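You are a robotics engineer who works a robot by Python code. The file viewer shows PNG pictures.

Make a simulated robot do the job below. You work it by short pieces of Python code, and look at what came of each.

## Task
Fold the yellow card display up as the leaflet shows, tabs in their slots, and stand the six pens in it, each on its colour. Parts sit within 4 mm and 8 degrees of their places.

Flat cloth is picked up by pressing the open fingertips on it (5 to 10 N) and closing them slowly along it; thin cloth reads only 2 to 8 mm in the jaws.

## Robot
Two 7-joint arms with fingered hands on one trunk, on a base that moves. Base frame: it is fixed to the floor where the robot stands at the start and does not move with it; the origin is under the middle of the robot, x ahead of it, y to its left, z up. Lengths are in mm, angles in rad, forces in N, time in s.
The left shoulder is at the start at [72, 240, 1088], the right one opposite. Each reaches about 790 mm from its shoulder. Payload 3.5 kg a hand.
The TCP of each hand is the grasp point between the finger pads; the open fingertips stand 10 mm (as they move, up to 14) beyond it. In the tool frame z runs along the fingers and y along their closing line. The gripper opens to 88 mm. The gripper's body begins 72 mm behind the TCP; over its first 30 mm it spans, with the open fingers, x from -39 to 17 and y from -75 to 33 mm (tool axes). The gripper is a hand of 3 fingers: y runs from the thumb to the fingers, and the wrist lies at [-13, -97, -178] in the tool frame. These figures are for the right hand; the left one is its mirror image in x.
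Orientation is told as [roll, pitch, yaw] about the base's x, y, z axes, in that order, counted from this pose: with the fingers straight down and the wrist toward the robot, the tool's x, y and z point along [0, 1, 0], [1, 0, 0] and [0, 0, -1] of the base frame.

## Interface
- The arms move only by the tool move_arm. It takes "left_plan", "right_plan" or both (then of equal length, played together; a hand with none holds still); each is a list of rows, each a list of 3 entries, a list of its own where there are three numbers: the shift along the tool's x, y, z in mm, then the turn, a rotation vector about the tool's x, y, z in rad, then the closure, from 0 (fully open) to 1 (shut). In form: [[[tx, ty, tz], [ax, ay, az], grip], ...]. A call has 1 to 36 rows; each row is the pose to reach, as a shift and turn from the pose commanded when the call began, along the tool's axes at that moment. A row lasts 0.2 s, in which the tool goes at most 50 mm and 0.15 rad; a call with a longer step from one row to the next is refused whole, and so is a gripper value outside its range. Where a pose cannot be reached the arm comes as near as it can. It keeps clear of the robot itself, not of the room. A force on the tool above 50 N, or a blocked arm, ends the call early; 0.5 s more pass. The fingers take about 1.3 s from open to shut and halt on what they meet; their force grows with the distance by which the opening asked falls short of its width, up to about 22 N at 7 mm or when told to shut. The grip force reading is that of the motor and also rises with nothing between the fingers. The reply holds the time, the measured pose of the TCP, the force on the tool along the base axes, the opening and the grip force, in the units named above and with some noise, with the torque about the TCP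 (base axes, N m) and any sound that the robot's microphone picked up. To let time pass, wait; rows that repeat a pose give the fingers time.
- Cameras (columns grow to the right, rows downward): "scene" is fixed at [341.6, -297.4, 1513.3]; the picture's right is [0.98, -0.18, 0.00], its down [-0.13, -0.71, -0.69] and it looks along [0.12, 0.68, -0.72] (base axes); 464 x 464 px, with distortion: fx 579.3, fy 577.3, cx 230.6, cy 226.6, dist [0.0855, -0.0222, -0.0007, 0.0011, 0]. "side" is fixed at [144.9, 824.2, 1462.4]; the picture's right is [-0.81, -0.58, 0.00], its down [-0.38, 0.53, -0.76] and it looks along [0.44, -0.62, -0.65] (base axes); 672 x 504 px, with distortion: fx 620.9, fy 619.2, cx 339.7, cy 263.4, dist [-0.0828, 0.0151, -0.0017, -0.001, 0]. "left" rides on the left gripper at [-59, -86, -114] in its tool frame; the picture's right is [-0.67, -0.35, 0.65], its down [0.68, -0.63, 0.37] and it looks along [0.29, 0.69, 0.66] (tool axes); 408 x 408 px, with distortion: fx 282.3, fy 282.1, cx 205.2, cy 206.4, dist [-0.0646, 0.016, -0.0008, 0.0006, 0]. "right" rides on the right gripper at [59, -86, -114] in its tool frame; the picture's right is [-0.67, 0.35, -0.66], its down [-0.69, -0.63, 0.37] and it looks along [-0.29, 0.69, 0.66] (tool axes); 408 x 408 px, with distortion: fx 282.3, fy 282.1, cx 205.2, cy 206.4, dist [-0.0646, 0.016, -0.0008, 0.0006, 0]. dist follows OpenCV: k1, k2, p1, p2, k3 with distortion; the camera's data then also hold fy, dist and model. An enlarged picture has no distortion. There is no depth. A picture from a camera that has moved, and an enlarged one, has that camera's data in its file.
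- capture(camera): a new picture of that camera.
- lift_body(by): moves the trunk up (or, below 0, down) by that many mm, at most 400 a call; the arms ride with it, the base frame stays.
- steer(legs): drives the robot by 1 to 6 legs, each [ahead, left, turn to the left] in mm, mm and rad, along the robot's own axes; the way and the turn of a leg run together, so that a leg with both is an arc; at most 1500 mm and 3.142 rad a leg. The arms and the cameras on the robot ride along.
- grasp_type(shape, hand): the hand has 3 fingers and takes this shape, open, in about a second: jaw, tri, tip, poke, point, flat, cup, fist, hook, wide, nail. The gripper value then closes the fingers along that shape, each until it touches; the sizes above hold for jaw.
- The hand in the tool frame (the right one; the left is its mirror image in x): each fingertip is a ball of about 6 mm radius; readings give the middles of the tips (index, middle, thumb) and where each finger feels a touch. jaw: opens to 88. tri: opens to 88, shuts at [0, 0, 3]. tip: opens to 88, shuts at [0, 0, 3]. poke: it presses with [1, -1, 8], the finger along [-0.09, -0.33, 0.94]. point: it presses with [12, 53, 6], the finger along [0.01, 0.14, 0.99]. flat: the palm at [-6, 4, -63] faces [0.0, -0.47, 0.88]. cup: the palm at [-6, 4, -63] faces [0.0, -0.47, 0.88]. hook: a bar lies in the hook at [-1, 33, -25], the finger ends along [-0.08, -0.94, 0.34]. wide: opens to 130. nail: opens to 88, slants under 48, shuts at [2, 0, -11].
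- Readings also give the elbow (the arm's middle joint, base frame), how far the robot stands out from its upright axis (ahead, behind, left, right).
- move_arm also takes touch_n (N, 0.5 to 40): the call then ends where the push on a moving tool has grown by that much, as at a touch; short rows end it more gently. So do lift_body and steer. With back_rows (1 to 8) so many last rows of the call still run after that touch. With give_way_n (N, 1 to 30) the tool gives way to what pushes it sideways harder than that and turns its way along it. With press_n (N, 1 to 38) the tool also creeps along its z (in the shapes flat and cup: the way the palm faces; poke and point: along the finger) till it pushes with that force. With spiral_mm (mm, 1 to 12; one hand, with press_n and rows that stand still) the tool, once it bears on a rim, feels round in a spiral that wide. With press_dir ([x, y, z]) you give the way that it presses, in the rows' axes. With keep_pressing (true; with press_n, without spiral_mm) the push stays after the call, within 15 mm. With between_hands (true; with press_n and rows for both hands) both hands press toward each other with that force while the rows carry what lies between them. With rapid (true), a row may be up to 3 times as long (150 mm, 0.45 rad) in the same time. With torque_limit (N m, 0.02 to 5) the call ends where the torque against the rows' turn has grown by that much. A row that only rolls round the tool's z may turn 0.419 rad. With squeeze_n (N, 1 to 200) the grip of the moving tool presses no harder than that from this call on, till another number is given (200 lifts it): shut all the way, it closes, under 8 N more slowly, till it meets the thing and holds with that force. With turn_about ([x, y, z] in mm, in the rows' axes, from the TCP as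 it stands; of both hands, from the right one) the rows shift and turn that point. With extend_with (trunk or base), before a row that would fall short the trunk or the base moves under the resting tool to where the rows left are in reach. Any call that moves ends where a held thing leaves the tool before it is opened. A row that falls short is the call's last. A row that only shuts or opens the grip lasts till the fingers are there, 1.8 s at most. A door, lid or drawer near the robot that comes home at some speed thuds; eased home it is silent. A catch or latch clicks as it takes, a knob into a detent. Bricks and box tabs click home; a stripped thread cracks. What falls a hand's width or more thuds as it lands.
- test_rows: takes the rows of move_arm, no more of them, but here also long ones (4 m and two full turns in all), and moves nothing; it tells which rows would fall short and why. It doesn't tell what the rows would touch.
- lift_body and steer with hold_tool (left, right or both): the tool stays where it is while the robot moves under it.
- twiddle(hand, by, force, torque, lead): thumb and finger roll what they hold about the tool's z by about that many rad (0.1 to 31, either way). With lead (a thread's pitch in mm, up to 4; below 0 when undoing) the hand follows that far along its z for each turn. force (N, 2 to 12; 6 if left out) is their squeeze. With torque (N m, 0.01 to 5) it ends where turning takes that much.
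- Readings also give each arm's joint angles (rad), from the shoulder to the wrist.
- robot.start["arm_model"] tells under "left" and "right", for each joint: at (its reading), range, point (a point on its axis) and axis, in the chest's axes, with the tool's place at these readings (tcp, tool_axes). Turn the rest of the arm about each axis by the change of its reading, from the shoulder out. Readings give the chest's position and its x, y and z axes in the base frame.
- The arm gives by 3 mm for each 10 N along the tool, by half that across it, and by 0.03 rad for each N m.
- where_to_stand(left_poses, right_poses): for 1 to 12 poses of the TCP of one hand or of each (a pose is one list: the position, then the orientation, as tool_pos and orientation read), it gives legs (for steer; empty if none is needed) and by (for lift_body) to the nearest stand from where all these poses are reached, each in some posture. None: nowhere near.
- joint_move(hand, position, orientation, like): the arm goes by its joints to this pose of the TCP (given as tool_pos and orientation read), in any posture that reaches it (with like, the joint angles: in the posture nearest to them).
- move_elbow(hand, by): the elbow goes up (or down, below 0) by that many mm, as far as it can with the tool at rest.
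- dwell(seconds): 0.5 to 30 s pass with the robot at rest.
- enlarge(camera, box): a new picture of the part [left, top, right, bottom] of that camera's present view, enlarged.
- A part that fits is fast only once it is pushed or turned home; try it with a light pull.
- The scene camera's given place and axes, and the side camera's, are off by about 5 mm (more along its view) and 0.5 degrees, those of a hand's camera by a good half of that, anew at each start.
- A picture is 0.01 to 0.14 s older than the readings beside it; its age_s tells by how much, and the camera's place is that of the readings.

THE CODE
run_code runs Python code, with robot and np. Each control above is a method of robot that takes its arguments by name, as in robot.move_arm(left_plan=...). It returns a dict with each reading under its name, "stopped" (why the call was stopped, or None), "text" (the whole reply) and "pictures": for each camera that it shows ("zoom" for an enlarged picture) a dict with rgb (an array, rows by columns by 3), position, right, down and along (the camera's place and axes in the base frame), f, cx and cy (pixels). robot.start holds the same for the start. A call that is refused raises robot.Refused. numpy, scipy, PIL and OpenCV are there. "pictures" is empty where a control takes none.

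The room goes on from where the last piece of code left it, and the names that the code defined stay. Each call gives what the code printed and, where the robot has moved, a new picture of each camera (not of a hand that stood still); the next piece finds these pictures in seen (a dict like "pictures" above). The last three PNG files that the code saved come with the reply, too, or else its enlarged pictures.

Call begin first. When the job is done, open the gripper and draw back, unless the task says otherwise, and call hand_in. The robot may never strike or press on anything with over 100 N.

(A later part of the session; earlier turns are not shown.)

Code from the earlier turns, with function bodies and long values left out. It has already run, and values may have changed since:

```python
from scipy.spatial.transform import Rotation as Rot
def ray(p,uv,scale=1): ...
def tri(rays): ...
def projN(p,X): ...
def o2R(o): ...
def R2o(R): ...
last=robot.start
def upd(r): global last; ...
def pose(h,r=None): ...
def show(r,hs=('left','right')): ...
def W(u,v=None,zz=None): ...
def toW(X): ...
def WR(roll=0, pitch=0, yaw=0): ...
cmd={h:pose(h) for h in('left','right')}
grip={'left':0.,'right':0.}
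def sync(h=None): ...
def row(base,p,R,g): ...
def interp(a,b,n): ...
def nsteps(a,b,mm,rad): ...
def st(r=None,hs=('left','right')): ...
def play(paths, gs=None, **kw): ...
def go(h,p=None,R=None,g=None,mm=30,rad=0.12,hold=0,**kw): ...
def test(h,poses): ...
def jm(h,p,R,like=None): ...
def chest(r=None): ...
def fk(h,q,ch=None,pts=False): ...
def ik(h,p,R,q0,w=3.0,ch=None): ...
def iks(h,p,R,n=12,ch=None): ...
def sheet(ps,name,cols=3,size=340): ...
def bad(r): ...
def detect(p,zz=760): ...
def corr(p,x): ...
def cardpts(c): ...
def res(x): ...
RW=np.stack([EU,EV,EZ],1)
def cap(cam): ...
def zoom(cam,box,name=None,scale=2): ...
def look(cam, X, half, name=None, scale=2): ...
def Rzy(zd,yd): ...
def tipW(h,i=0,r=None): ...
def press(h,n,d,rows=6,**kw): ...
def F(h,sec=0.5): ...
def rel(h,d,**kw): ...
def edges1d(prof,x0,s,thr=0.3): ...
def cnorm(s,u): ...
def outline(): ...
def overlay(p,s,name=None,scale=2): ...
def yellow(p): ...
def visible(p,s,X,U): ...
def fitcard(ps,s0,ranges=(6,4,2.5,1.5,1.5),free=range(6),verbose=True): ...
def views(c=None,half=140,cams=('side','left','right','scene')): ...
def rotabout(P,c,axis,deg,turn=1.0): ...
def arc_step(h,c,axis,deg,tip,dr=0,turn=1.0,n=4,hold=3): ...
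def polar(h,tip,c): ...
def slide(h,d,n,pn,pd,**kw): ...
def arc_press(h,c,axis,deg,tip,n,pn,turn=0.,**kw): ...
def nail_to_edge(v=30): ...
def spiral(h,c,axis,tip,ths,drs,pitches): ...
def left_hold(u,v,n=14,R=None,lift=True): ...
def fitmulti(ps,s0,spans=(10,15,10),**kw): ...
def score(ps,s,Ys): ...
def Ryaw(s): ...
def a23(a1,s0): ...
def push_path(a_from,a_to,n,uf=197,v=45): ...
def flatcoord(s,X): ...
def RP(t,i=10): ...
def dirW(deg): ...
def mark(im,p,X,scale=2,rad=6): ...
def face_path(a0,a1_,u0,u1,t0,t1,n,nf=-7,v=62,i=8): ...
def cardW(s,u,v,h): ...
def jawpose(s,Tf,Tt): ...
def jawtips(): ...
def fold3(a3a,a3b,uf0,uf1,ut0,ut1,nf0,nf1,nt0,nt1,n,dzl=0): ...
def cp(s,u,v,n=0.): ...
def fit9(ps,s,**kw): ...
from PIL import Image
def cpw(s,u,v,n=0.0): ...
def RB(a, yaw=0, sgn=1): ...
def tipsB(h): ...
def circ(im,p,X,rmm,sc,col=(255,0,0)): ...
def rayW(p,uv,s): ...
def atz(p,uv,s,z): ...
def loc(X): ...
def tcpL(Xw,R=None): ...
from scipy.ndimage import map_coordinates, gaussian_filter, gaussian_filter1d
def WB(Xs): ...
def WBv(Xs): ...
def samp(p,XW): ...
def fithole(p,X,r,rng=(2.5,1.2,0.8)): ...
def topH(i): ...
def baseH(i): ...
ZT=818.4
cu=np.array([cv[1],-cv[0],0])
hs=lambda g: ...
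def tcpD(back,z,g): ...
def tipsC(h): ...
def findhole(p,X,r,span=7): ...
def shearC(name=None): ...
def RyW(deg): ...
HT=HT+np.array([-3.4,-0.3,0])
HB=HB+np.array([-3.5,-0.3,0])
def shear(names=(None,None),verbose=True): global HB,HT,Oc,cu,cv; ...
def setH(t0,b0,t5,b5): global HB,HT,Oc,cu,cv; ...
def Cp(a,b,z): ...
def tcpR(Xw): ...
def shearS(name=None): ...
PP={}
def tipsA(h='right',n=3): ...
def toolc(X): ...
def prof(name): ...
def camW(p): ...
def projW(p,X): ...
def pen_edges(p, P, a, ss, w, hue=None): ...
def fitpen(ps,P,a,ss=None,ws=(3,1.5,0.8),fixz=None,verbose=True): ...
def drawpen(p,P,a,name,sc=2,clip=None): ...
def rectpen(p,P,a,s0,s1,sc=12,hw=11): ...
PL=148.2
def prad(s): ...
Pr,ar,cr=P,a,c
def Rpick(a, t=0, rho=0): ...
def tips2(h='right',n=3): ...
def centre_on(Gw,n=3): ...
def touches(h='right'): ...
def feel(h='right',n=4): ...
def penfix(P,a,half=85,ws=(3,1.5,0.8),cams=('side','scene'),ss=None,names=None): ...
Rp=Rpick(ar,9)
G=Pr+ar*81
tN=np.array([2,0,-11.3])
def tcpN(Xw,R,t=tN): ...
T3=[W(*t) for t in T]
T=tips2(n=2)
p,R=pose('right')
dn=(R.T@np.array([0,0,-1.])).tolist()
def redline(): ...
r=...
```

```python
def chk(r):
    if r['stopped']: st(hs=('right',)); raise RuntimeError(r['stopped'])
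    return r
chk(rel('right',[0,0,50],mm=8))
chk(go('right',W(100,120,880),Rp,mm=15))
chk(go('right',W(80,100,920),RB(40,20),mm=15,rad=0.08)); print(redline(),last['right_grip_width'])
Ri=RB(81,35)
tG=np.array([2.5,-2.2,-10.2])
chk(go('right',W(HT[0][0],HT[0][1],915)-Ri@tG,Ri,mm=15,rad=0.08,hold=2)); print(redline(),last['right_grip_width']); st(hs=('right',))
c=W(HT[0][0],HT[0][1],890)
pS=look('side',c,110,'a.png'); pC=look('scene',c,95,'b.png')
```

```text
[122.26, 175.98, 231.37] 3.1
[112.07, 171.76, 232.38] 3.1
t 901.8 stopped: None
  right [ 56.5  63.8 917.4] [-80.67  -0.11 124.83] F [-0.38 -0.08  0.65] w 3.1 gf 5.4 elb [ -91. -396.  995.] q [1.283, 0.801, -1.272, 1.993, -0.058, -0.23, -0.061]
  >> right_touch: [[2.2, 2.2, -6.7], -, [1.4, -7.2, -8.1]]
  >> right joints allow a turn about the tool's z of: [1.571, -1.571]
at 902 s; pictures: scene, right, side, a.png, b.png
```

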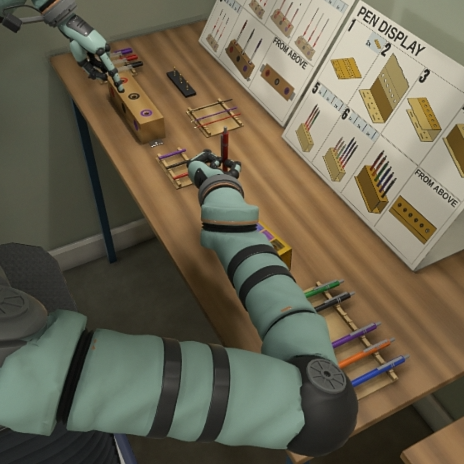

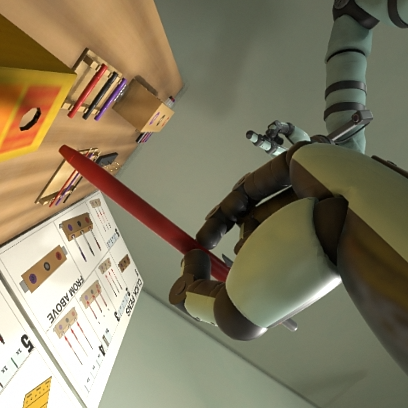

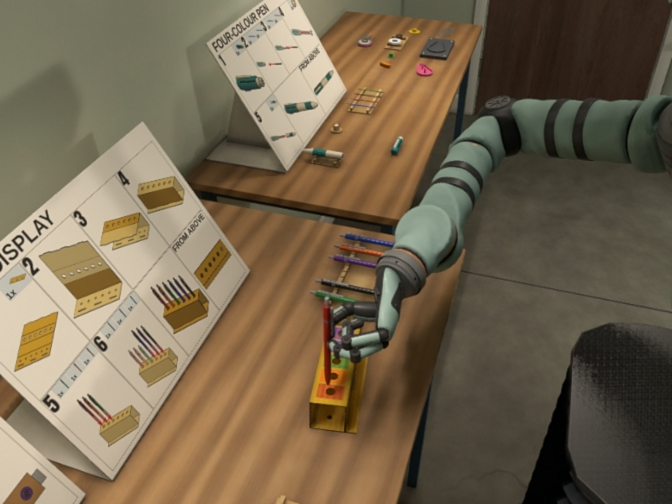

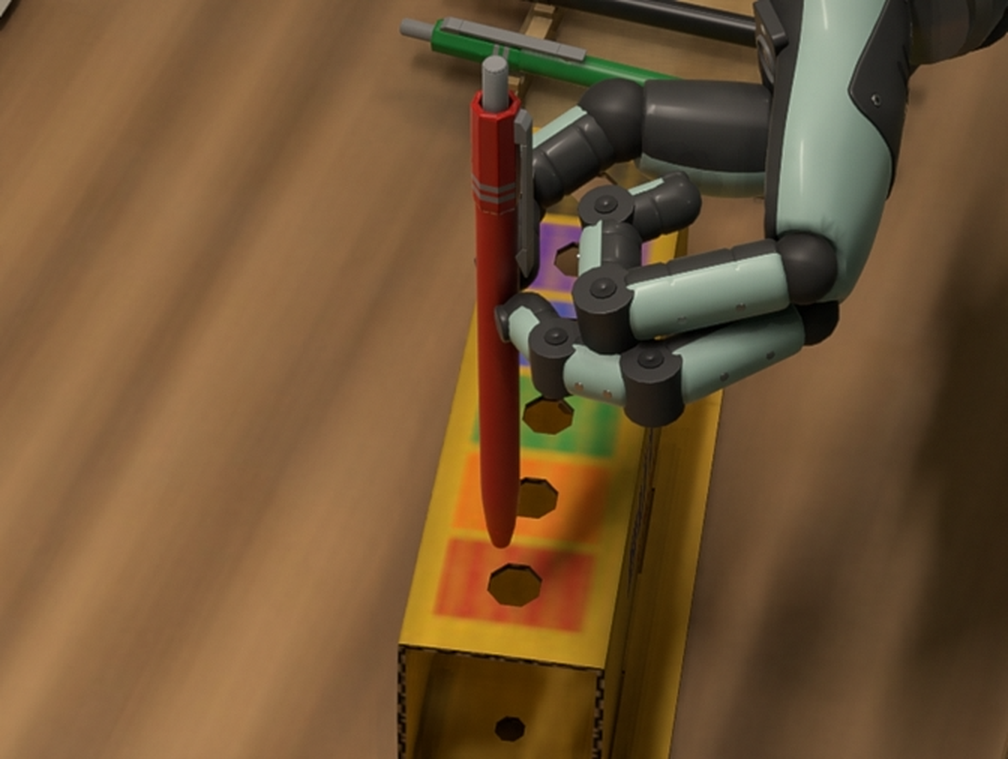

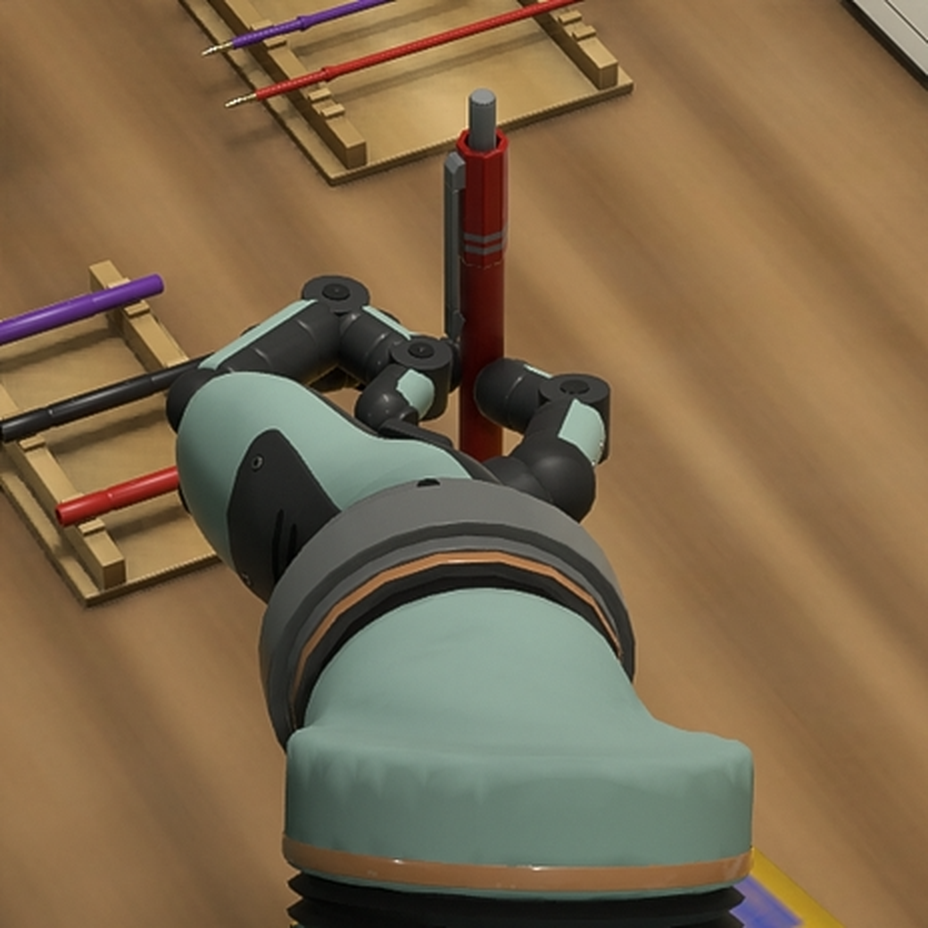

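```python
def rot_between(a,b):
    v=np.cross(a,b); s=np.linalg.norm(v)
    return Rot.from_rotvec(v/s*np.arctan2(s,a@b) if s>1e-9 else np.zeros(3)).as_matrix()
def pen_move(P,a,Pt,at,spin=0.0):
    # new commanded pose that carries the pen (P,a) to (Pt,at); spin in degrees about the vertical
    Q=Rot.from_rotvec(at*np.radians(spin)).as_matrix()@rot_between(a,at); p,R=cmd['right']
    pw=toW(p); return W(*(Pt+Q@(pw-P))), RW@Q@RW.T@R
E_,e=tri([ray(pS,(495,64),1.5),ray(pC,(482,96),2)]); E_=toW(E_)
o_,d_=rayW(pS,(502,543),1.5); ts=np.arange(500,1100,0.05); Xs=o_+ts[:,None]*d_; dd=np.linalg.norm(Xs-E_,axis=1)
cand=np.where(abs(dd-PL)<0.2)[0]; Pc=Xs[cand[np.argmin(np.linalg.norm((Xs[cand]-E_)[:,:2],axis=1))]]
print(E_,e,Pc)
P,a,inl=fitpen([pS,pC],Pc,E_-Pc,ss=np.r_[np.arange(2,110,2.),np.arange(141,147.1,0.5)],ws=(2,1,0.7))
P=P+a*((E_-P)@a-PL)
print(P,a)
i=0; at=HT[i]-HB[i]; at/=np.linalg.norm(at)
line=lambda z: HB[i]+at*(z-HB[i][2])/at[2]
if abs(a@at)>np.cos(np.radians(7)) and np.linalg.norm((P-line(P[2]))[:2])<12 and min(inl)>20:
    p1,R1=pen_move(P,a,line(826),at); p2,R2=pen_move(P,a,line(790),at)
    chk(go('right',p1,R1,mm=5,rad=0.03,hold=1))
    chk(go('right',p2,R2,mm=6,hold=1)); st(hs=('right',))
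    P,a=line(790),at
    pS=look('side',W(*(P+a*65)),110); pC=look('scene',W(*(P+a*74)),95)
    P,a,inl=fitpen([pS,pC],P,a,ss=np.r_[np.arange(34,110,2.),np.arange(141,147.1,0.5)],ws=(2,1,0.7))
drawpen(pS,P,a,'a.png',1.5); drawpen(pC,P,a,'b.png',2)
```

```text
[ 51.8   54.62 982.75] [0.12482941801439243, 0.12482941801432347] [ 52.04  58.33 834.4 ]
pen tip [ 52.36  58.31 834.4 ] axis [-0.   -0.02  1.  ] inl [117, 63] med 0.05
[ 52.36  58.3  834.59] [-0.   -0.02  1.  ]
t 904.3 stopped: None
  right [ 52.18  65.08 871.  ] [-81.99   1.89 124.77] F [ 0.34  0.42 -0.1 ] w 3.2 gf 5.7 elb [-108. -390.  952.] q [1.148, 0.738, -1.255, 1.932, -0.18, -0.192, -0.138]
  >> right_touch: [[0.3, 2.8, -5.7], -, [0.2, -5.2, -6.2]]
  >> right joints allow a turn about the tool's z of: [1.571, -1.571]
pen tip [ 51.26  59.58 790.03] axis [-0.04 -0.02  1.  ] inl [22, 23] med 0.21
at 904 s; pictures: scene, right, side, a.png, b.png
```

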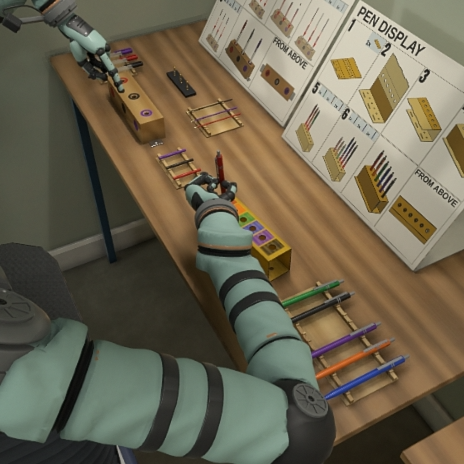

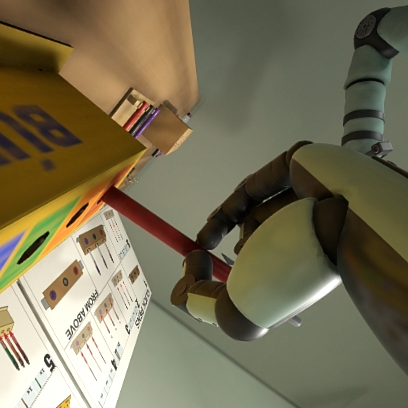

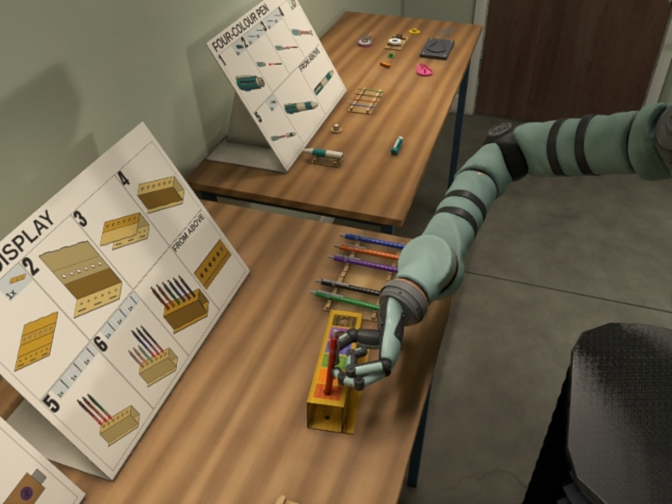

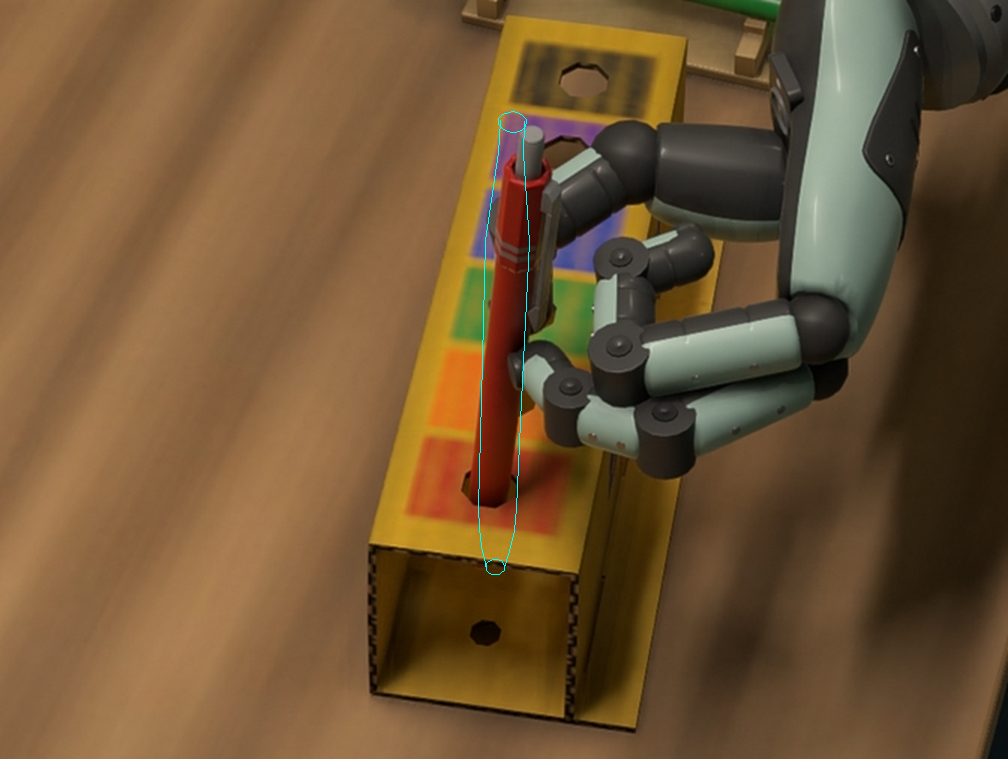

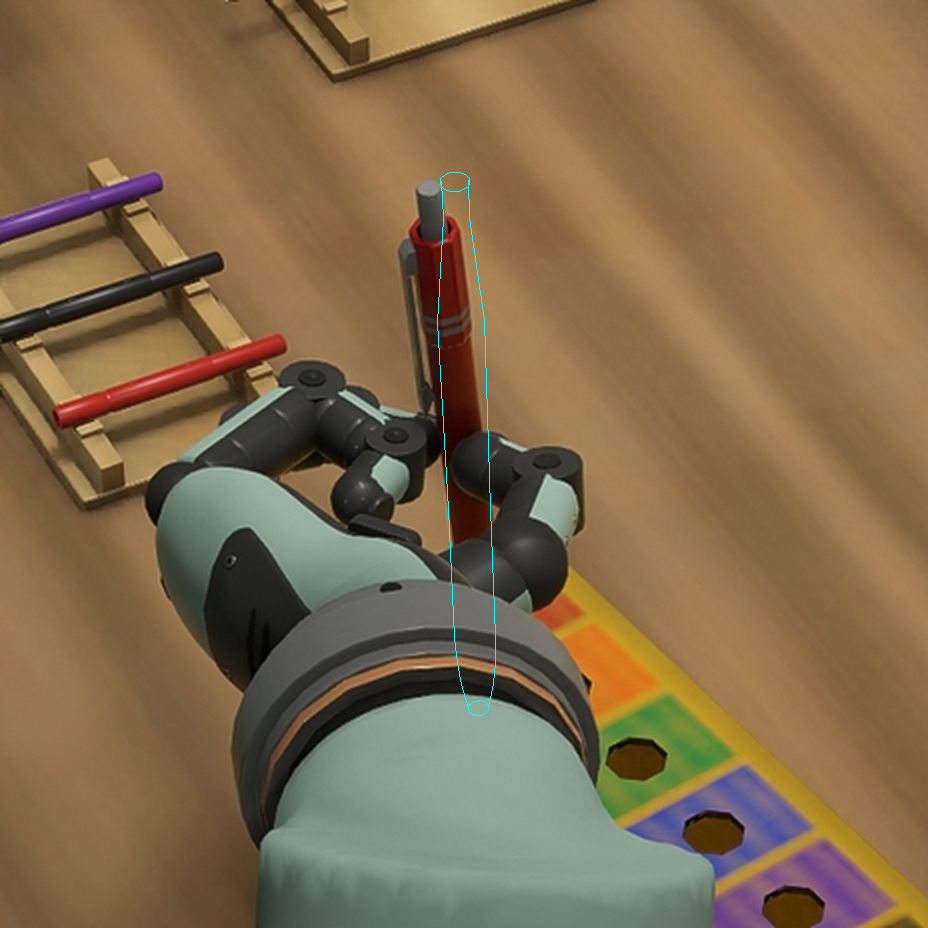

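```python
def coarse(ps,P,a,ss,span=12):
    planes=[]
    ss=np.asarray(ss,float)
    for p in ps:
        C=camW(p); X=P+ss[:,None]*a; n=np.cross(a,X-C); n/=np.linalg.norm(n,axis=1)[:,None]
        t=np.arange(-span-7,span+7,0.2); I=np.sqrt(samp(p,X[:,None,:]+n[:,None,:]*t[None,:,None])+4)
        g=gaussian_filter1d(I,1.5,axis=1,order=1,mode='nearest'); m=np.minimum(np.linalg.norm(g-0.6*g.mean(2,keepdims=True),axis=2),0.3)
        o=np.arange(-span,span+.01,0.3); w=(ss-ss[0])/(ss[-1]-ss[0])
        O=o[:,None,None]*(1-w)+o[None,:,None]*w; j=np.arange(len(ss)); r=prad(ss)
        ix=lambda T:np.clip(np.round((T-t[0])/0.2).astype(int),0,len(t)-1)
        A_,B_=m[j,ix(O-r)],m[j,ix(O+r)]; S=(A_+B_+2*np.minimum(A_,B_)).sum(2)
        k0,k1=np.unravel_index(S.argmax(),S.shape)
        planes.append((C,X[0]+n[0]*o[k0],X[-1]+n[-1]*o[k1]))
    ends=[]
    for s in (ss[0],ss[-1]):
        A=[a];b=[a@(P+a*s)]
        for C,Q0,Q1 in planes:
            nn=np.cross(Q0-C,Q1-C); nn/=np.linalg.norm(nn); A.append(nn); b.append(nn@C)
        ends.append(np.linalg.lstsq(np.array(A),np.array(b),rcond=None)[0])
    a2=ends[1]-ends[0]; a2/=np.linalg.norm(a2)
    return ends[0]-a2*ss[0],a2
E_,e=tri([ray(pS,(533,133),1.5),ray(pC,(429,188),2)]); E_=toW(E_)
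A,ra,ea=findhole(pS,HT[0],6.2); B,rb,eb=findhole(pS,HB[0],3.6)
print(E_,e,'holes',A,ea,B,eb)
ssI=np.r_[np.arange(36,110,2.),np.arange(141,147.1,0.5)]
a=E_-A; a/=np.linalg.norm(a); P=E_-a*PL
P,a,inl=fitpen([pS,pC],P,a,ss=ssI,ws=(2,1,0.7)); P=P+a*((E_-P)@a-PL)
drawpen(pS,P,a,'c.png',1.5)
shv=-2.2*cu
HB[0]=B; HT[0]=np.r_[(B+shv)[:2],ZT]
at=HT[0]-HB[0]; at/=np.linalg.norm(at)
print('tip',P,'axis',a,'at hole level',P+a*(ZT-P[2])/a[2],HT[0])
if min(inl)>20 and eb<0.15:
    p1,R1=pen_move(P,a,line(P[2]),at); p2,R2=pen_move(P,a,line(772),at)
    chk(go('right',p1,R1,mm=3,rad=0.02)); chk(go('right',p2,R2,mm=6,hold=1)); st(hs=('right',))
    P,a=line(772),at
    pS=look('side',W(*(P+a*65)),110); pC=look('scene',W(*(P+a*74)),95)
    ssI=np.r_[np.arange(54,110,2.),np.arange(141,147.1,0.5)]
    P,a=coarse([pS,pC],P,a,ssI,8)
    P,a,inl=fitpen([pS,pC],P,a,ss=ssI,ws=(1,0.7))
drawpen(pS,P,a,'a.png',1.5); drawpen(pC,P,a,'b.png',2)
```

```text
[ 40.75  58.11 937.58] [0.09023110029567537, 0.09023110029560595] holes [ 52.61  58.21 818.4 ] 0.1171657529833956 [ 54.67  58.65 762.  ] 0.06727339441572333
pen tip [ 55.09  59.37 790.08] axis [-0.1 -0.   1. ] inl [85, 74] med 0.05
tip [ 55.09  59.37 790.08] axis [-0.1 -0.   1. ] at hole level [ 52.36  59.31 818.4 ] [ 52.5   58.28 818.4 ]
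t 906.4 stopped: None
  right [ 57.41  61.72 852.8 ] [-79.47  -0.46 124.77] F [-0.38  0.12  0.2 ] w 3.2 gf 4.8 elb [-114. -388.  944.] q [1.122, 0.724, -1.25, 1.881, -0.18, -0.134, -0.136]
  >> right_touch: [[0.3, 3.4, -5.8], -, [-0.1, -5.9, -6.5]]
  >> right joints allow a turn about the tool's z of: [1.571, -1.396]
pen tip [ 56.03  57.82 772.06] axis [-0.05 -0.02  1.  ] inl [72, 72] med 0.05
at 906 s; pictures: scene, right, side, c.png, a.png, b.png
```

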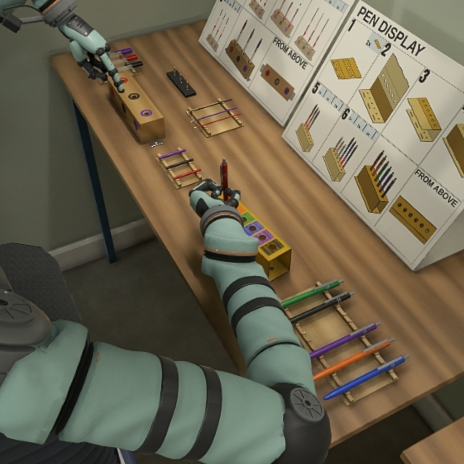

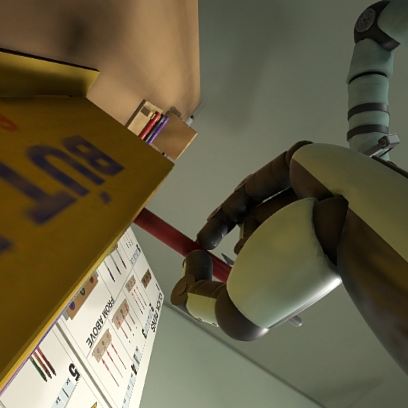

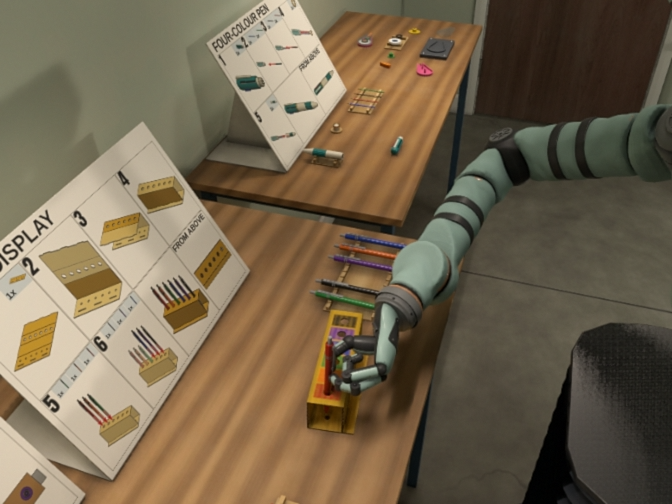

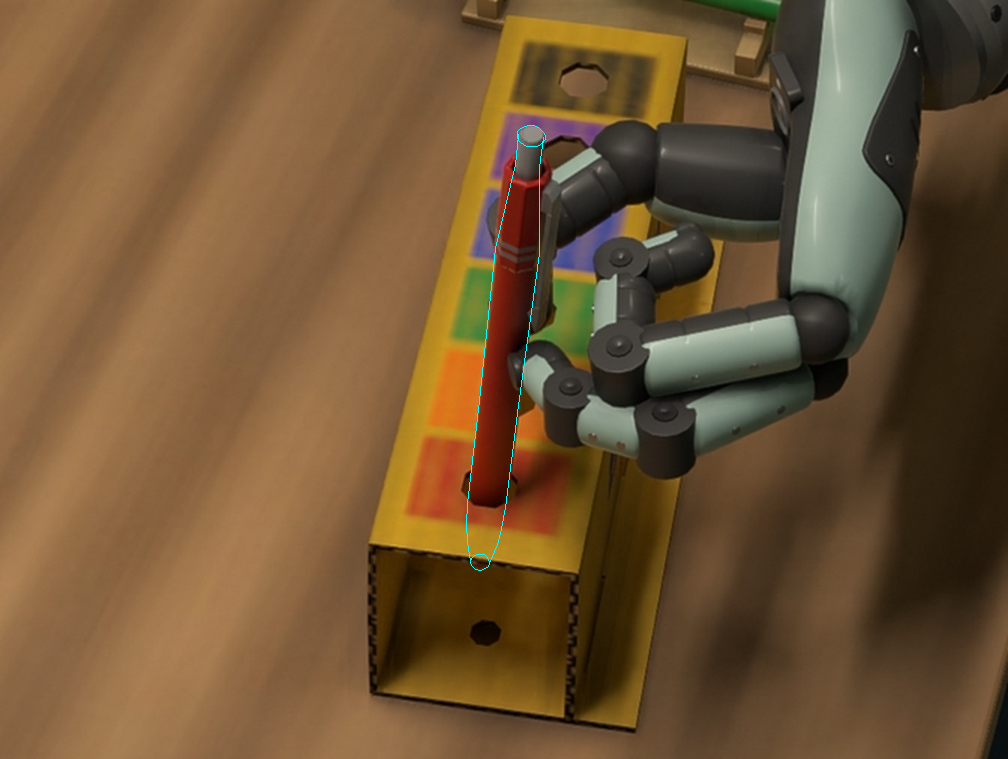

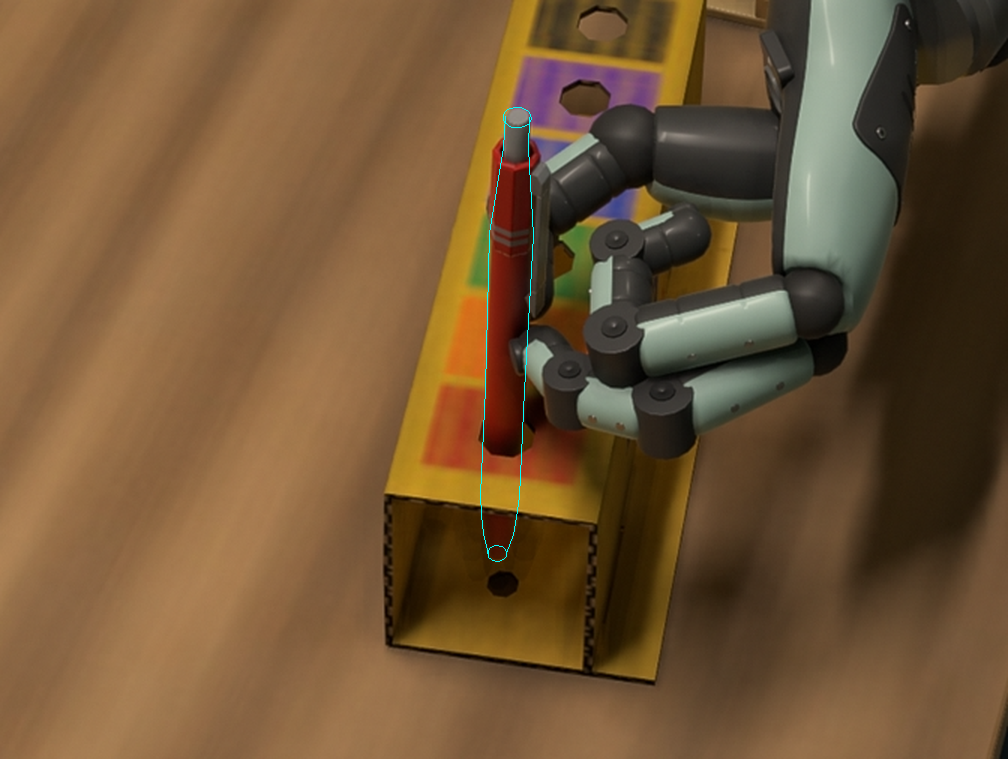

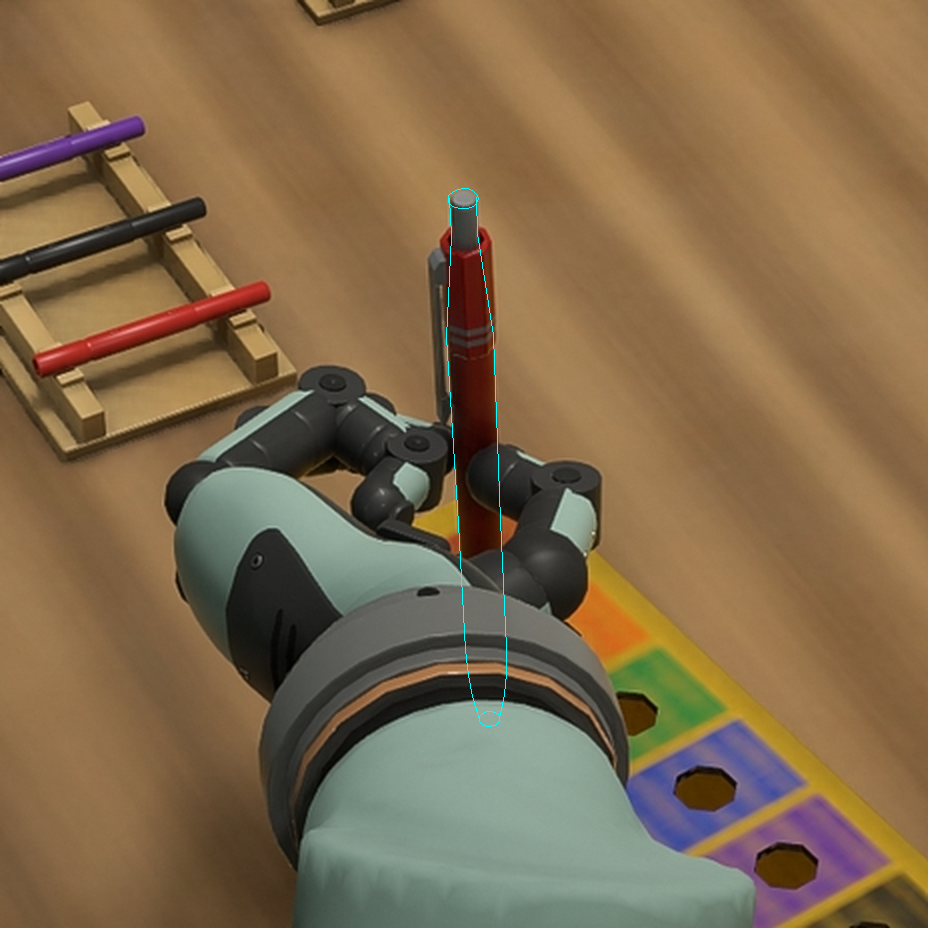

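```python
def topfix(ps,P,a):
    ds=[]
    for p in ps:
        C=camW(p); d=C-(P+a*PL); d/=np.linalg.norm(d); ct=d@a/np.sqrt(1-(d@a)**2)
        n=np.cross(a,d); n/=np.linalg.norm(n)
        s=PL+2.3*ct+np.arange(-2,4.5,0.05)
        I=sum(np.sqrt(samp(p,P+s[:,None]*a+n*k)+4) for k in (-0.5,0,0.5))/3
        g=gaussian_filter1d(I,5,axis=0,order=1,mode='nearest'); m=np.linalg.norm(g-0.75*g.mean(1,keepdims=True),axis=1)
        ds.append(s[m.argmax()]-PL-2.3*ct)
    return np.array(ds)
def penview(P,a,smin,span=6,names=('a.png','b.png'),cams=('side','scene')):
    ps=[look(cam,W(*(P+a*(65 if cam=='side' else 74))),110 if cam=='side' else 95) for cam in cams]
    ss=np.r_[np.arange(smin,110,1.5),np.arange(141,147.1,0.5)]
    P,a=coarse(ps,P,a,ss,span)
    P,a,inl=fitpen(ps,P,a,ss=ss,ws=(1,0.7),verbose=False)
    ds=topfix(ps,P,a); 
    if np.ptp(ds)<1.0: P=P+a*ds.mean()
    print('tip',P.round(2),'axis',(a*100).round(1)[:2],'inl',inl,'ds',ds.round(2))
    if names:
        for p,nm,cam in zip(ps,names,cams): drawpen(p,P,a,nm,1.5 if cam=='side' else 2)
    return P,a,ps,inl
print(topfix([pS,pC],P,a))
p=look('side',W(*HB[0]),20); B,rb,eb=findhole(p,HB[0],3.6,span=4); print(B,rb,eb)
HB[0]=B
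at=np.array([0,0,1.])-0.012*cu; at/=np.linalg.norm(at)
tgt=lambda z: B-cu*0.4+at*(z-762)/at[2]
p1,R1=pen_move(P,a,tgt(765.5),at)
chk(go('right',p1,R1,mm=2,rad=0.015,hold=2)); st(hs=('right',))
P,a,ps,inl=penview(tgt(765.5),at,60)
p=look('side',W(*HB[0]),20,'c.png'); print(findhole(p,HB[0],3.6,span=3))
```

```text
[0.6 0.3]
[ 54.59  58.63 762.  ] 3.6663909901166956 0.06835325676588999
t 907.7 stopped: None
  right [ 56.58  65.03 847.3 ] [-77.29  -0.92 124.77] F [ 0.18 -0.11  0.14] w 3.2 gf 4.8 elb [-109. -387.  950.] q [1.148, 0.719, -1.278, 1.864, -0.15, -0.14, -0.117]
  >> right_touch: [[-0.2, 2.9, -6.1], -, [0.5, -5.7, -7.5]]
  >> right joints allow a turn about the tool's z of: [1.571, -1.396]
tip [ 54.23  59.43 765.43] axis [-1.6 -0.4] inl [76, 78] ds [ 0.4  -0.55]
(array([ 54.65,  58.71, 762.  ]), np.float64(3.680388162236138), np.float64(0.09531550302040559))
at 908 s; pictures: scene, right, side, a.png, b.png, c.png
```

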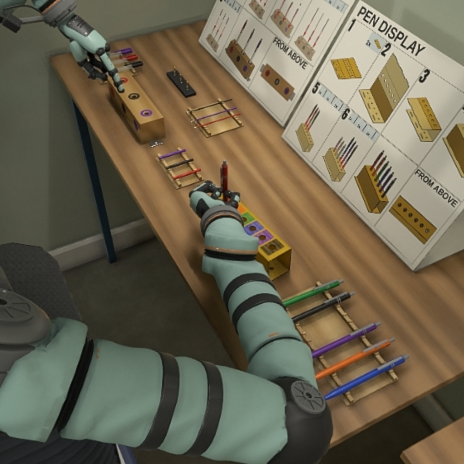

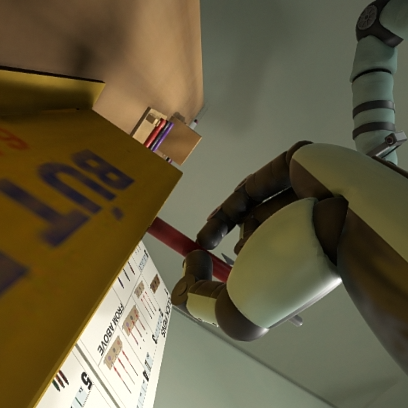

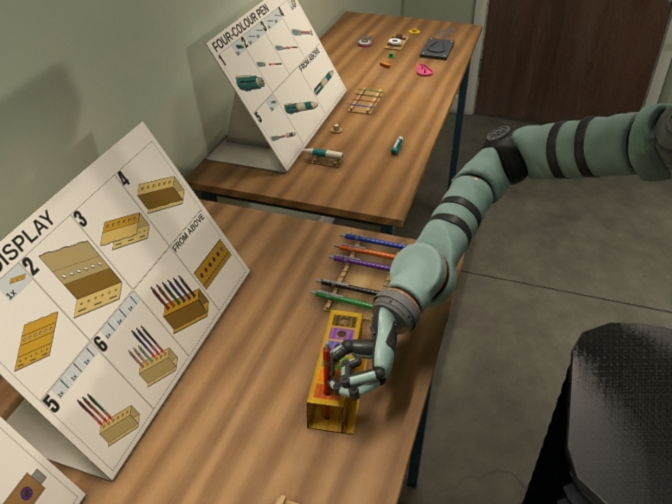

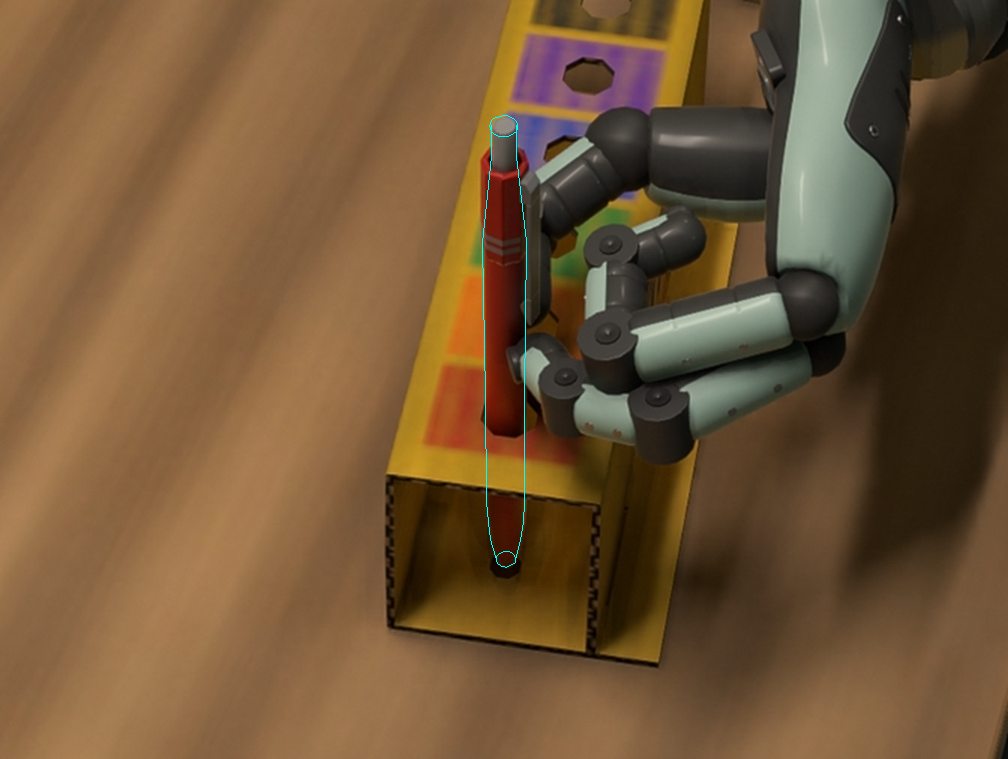

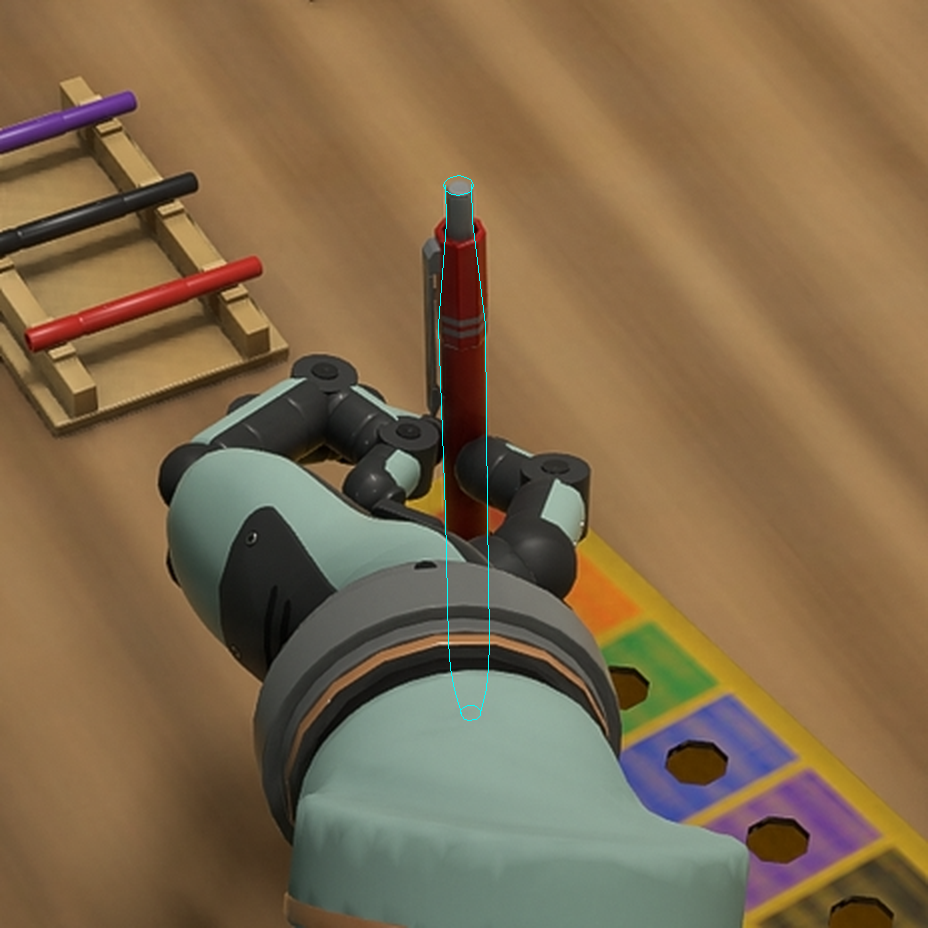

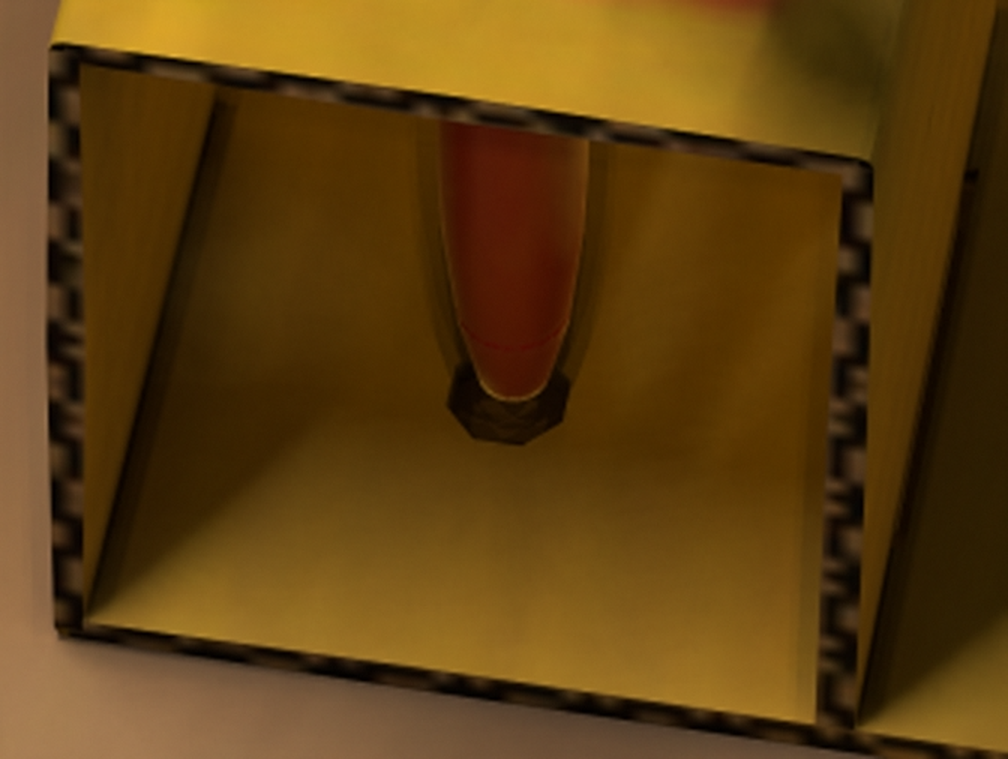

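```python
X,e=tri([ray(ps[0],(534,180),1.5),ray(ps[1],(431,244),2)]); X=toW(X); s=(X-P)@a; c=X-P-a*s; print('clip',s,c,np.degrees(np.arctan2(c[1],c[0]))%360,e)
r=chk(rel('right',[0,-0.6,-5.0],mm=1.3,hold=2)); st(hs=('right',))
P,a,ps,inl=penview(P+[0,-0.6,-5],a,62)
p=look('side',W(*HB[0]),20,'c.png')
```

```text
clip 135.0690334071725 [-6.43  0.72 -0.1 ] 173.56896924863756 [0.4547486287026606, 0.4547486287024608]
t 909.0 stopped: None
  right [ 57.85  64.73 841.6 ] [-77.29  -0.92 124.77] F [-0.03 -0.2   0.09] w 3.0 gf 5.0 elb [-110. -384.  943.] q [1.134, 0.71, -1.274, 1.852, -0.162, -0.129, -0.126]
  >> right_touch: [[1.8, 3.1, -7.2], -, [-0.8, -6.2, -6.3]]
  >> right joints allow a turn about the tool's z of: [1.571, -1.396]
tip [ 57.59  56.28 760.86] axis [-5.9  4.8] inl [58, 73] ds [0.6  0.05]
at 909 s; pictures: scene, right, side, a.png, b.png, c.png
```

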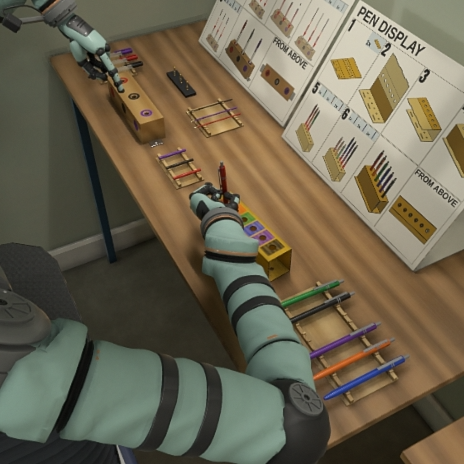

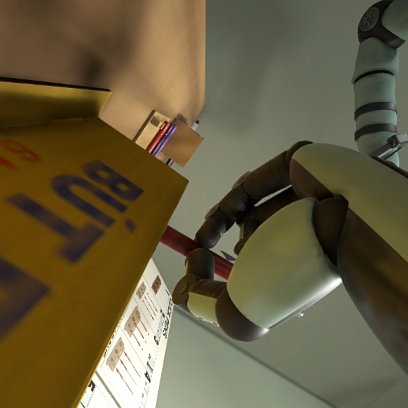

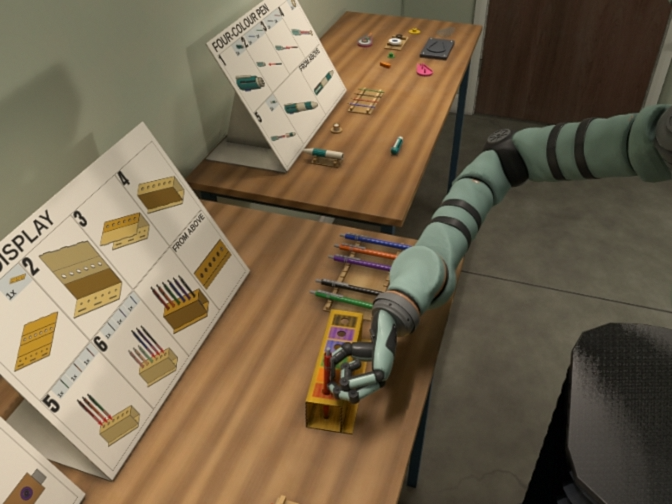

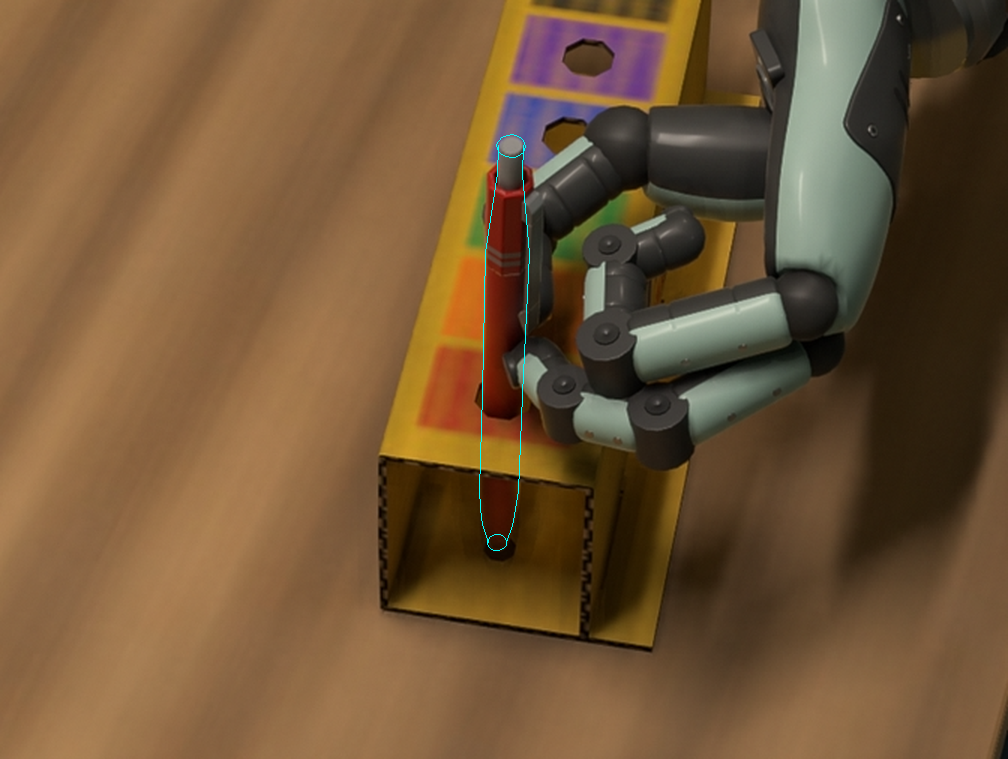

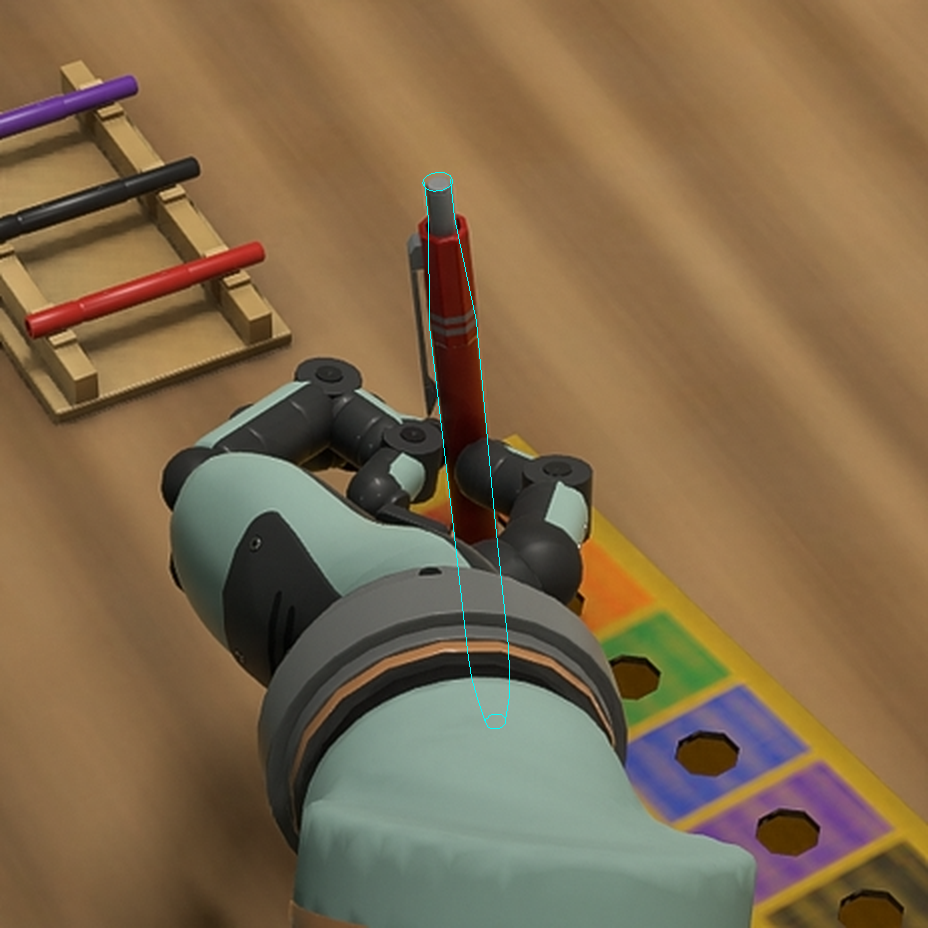

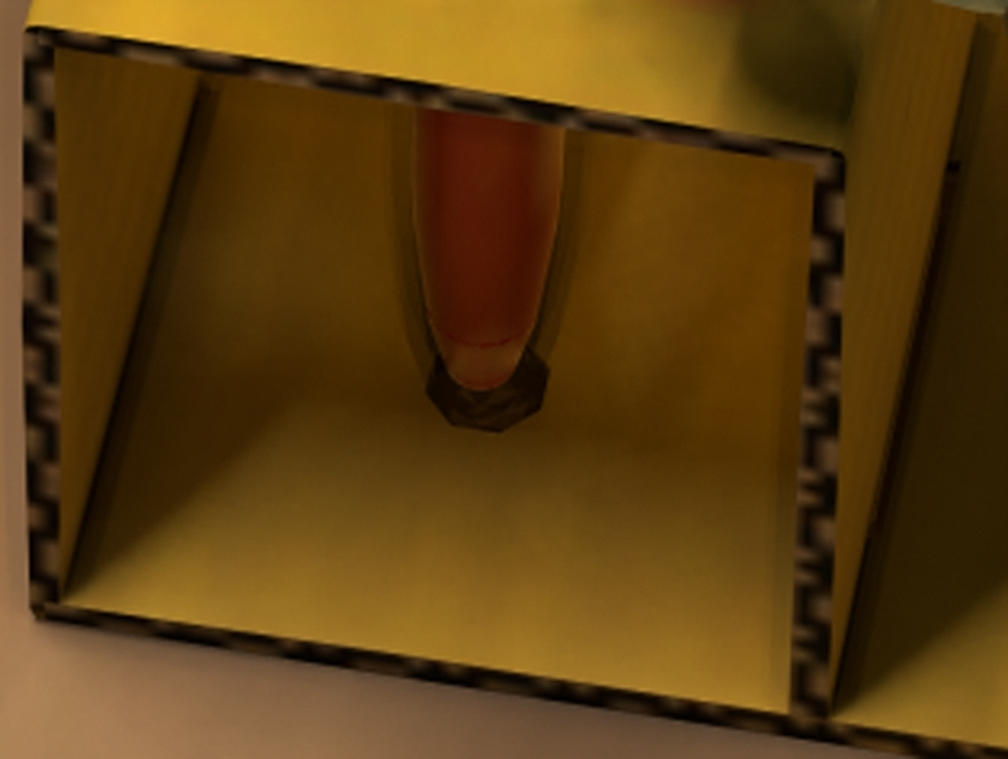

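```python
r=go('right',g=0.76,hold=3); st(hs=('right',))
p,R=cmd['right']; zW=RW.T@R[:,2]
r=rel('right',-zW*35+[0,0,8],mm=8)
r=rel('right',-zW*30+[0,0,70],mm=20)
r=go('right',W(0,-120,950),RB(45,10))
r=go('right',W(100,-284,900),RB(-12),hold=1)
P,a,ps,inl=penview(np.r_[HB[0][:2],760.3],np.array([-0.04,0,1.]),62,span=12)
p=look('side',W(*HB[0]),20,'c.png')
print(findhole(p,HB[0],3.6,span=3))
```

```text
t 910.8 stopped: None
  right [ 58.01  64.57 841.4 ] [-77.29  -0.8  124.77] F [-0.02 -0.04  0.05] w 21.0 gf 0.0 elb [-110. -384.  943.] q [1.134, 0.71, -1.274, 1.852, -0.162, -0.129, -0.126]
  >> right joints allow a turn about the tool's z of: [1.571, -1.396]
tip [ 57.01  58.2  759.08] axis [-6.8 -0.5] inl [66, 84] ds [-1.2 -1.6]
(array([ 56.07,  58.3 , 762.  ]), np.float64(3.5723303764097625), np.float64(0.20936717934824123))
at 919 s; pictures: scene, right, side, a.png, b.png, c.png
```

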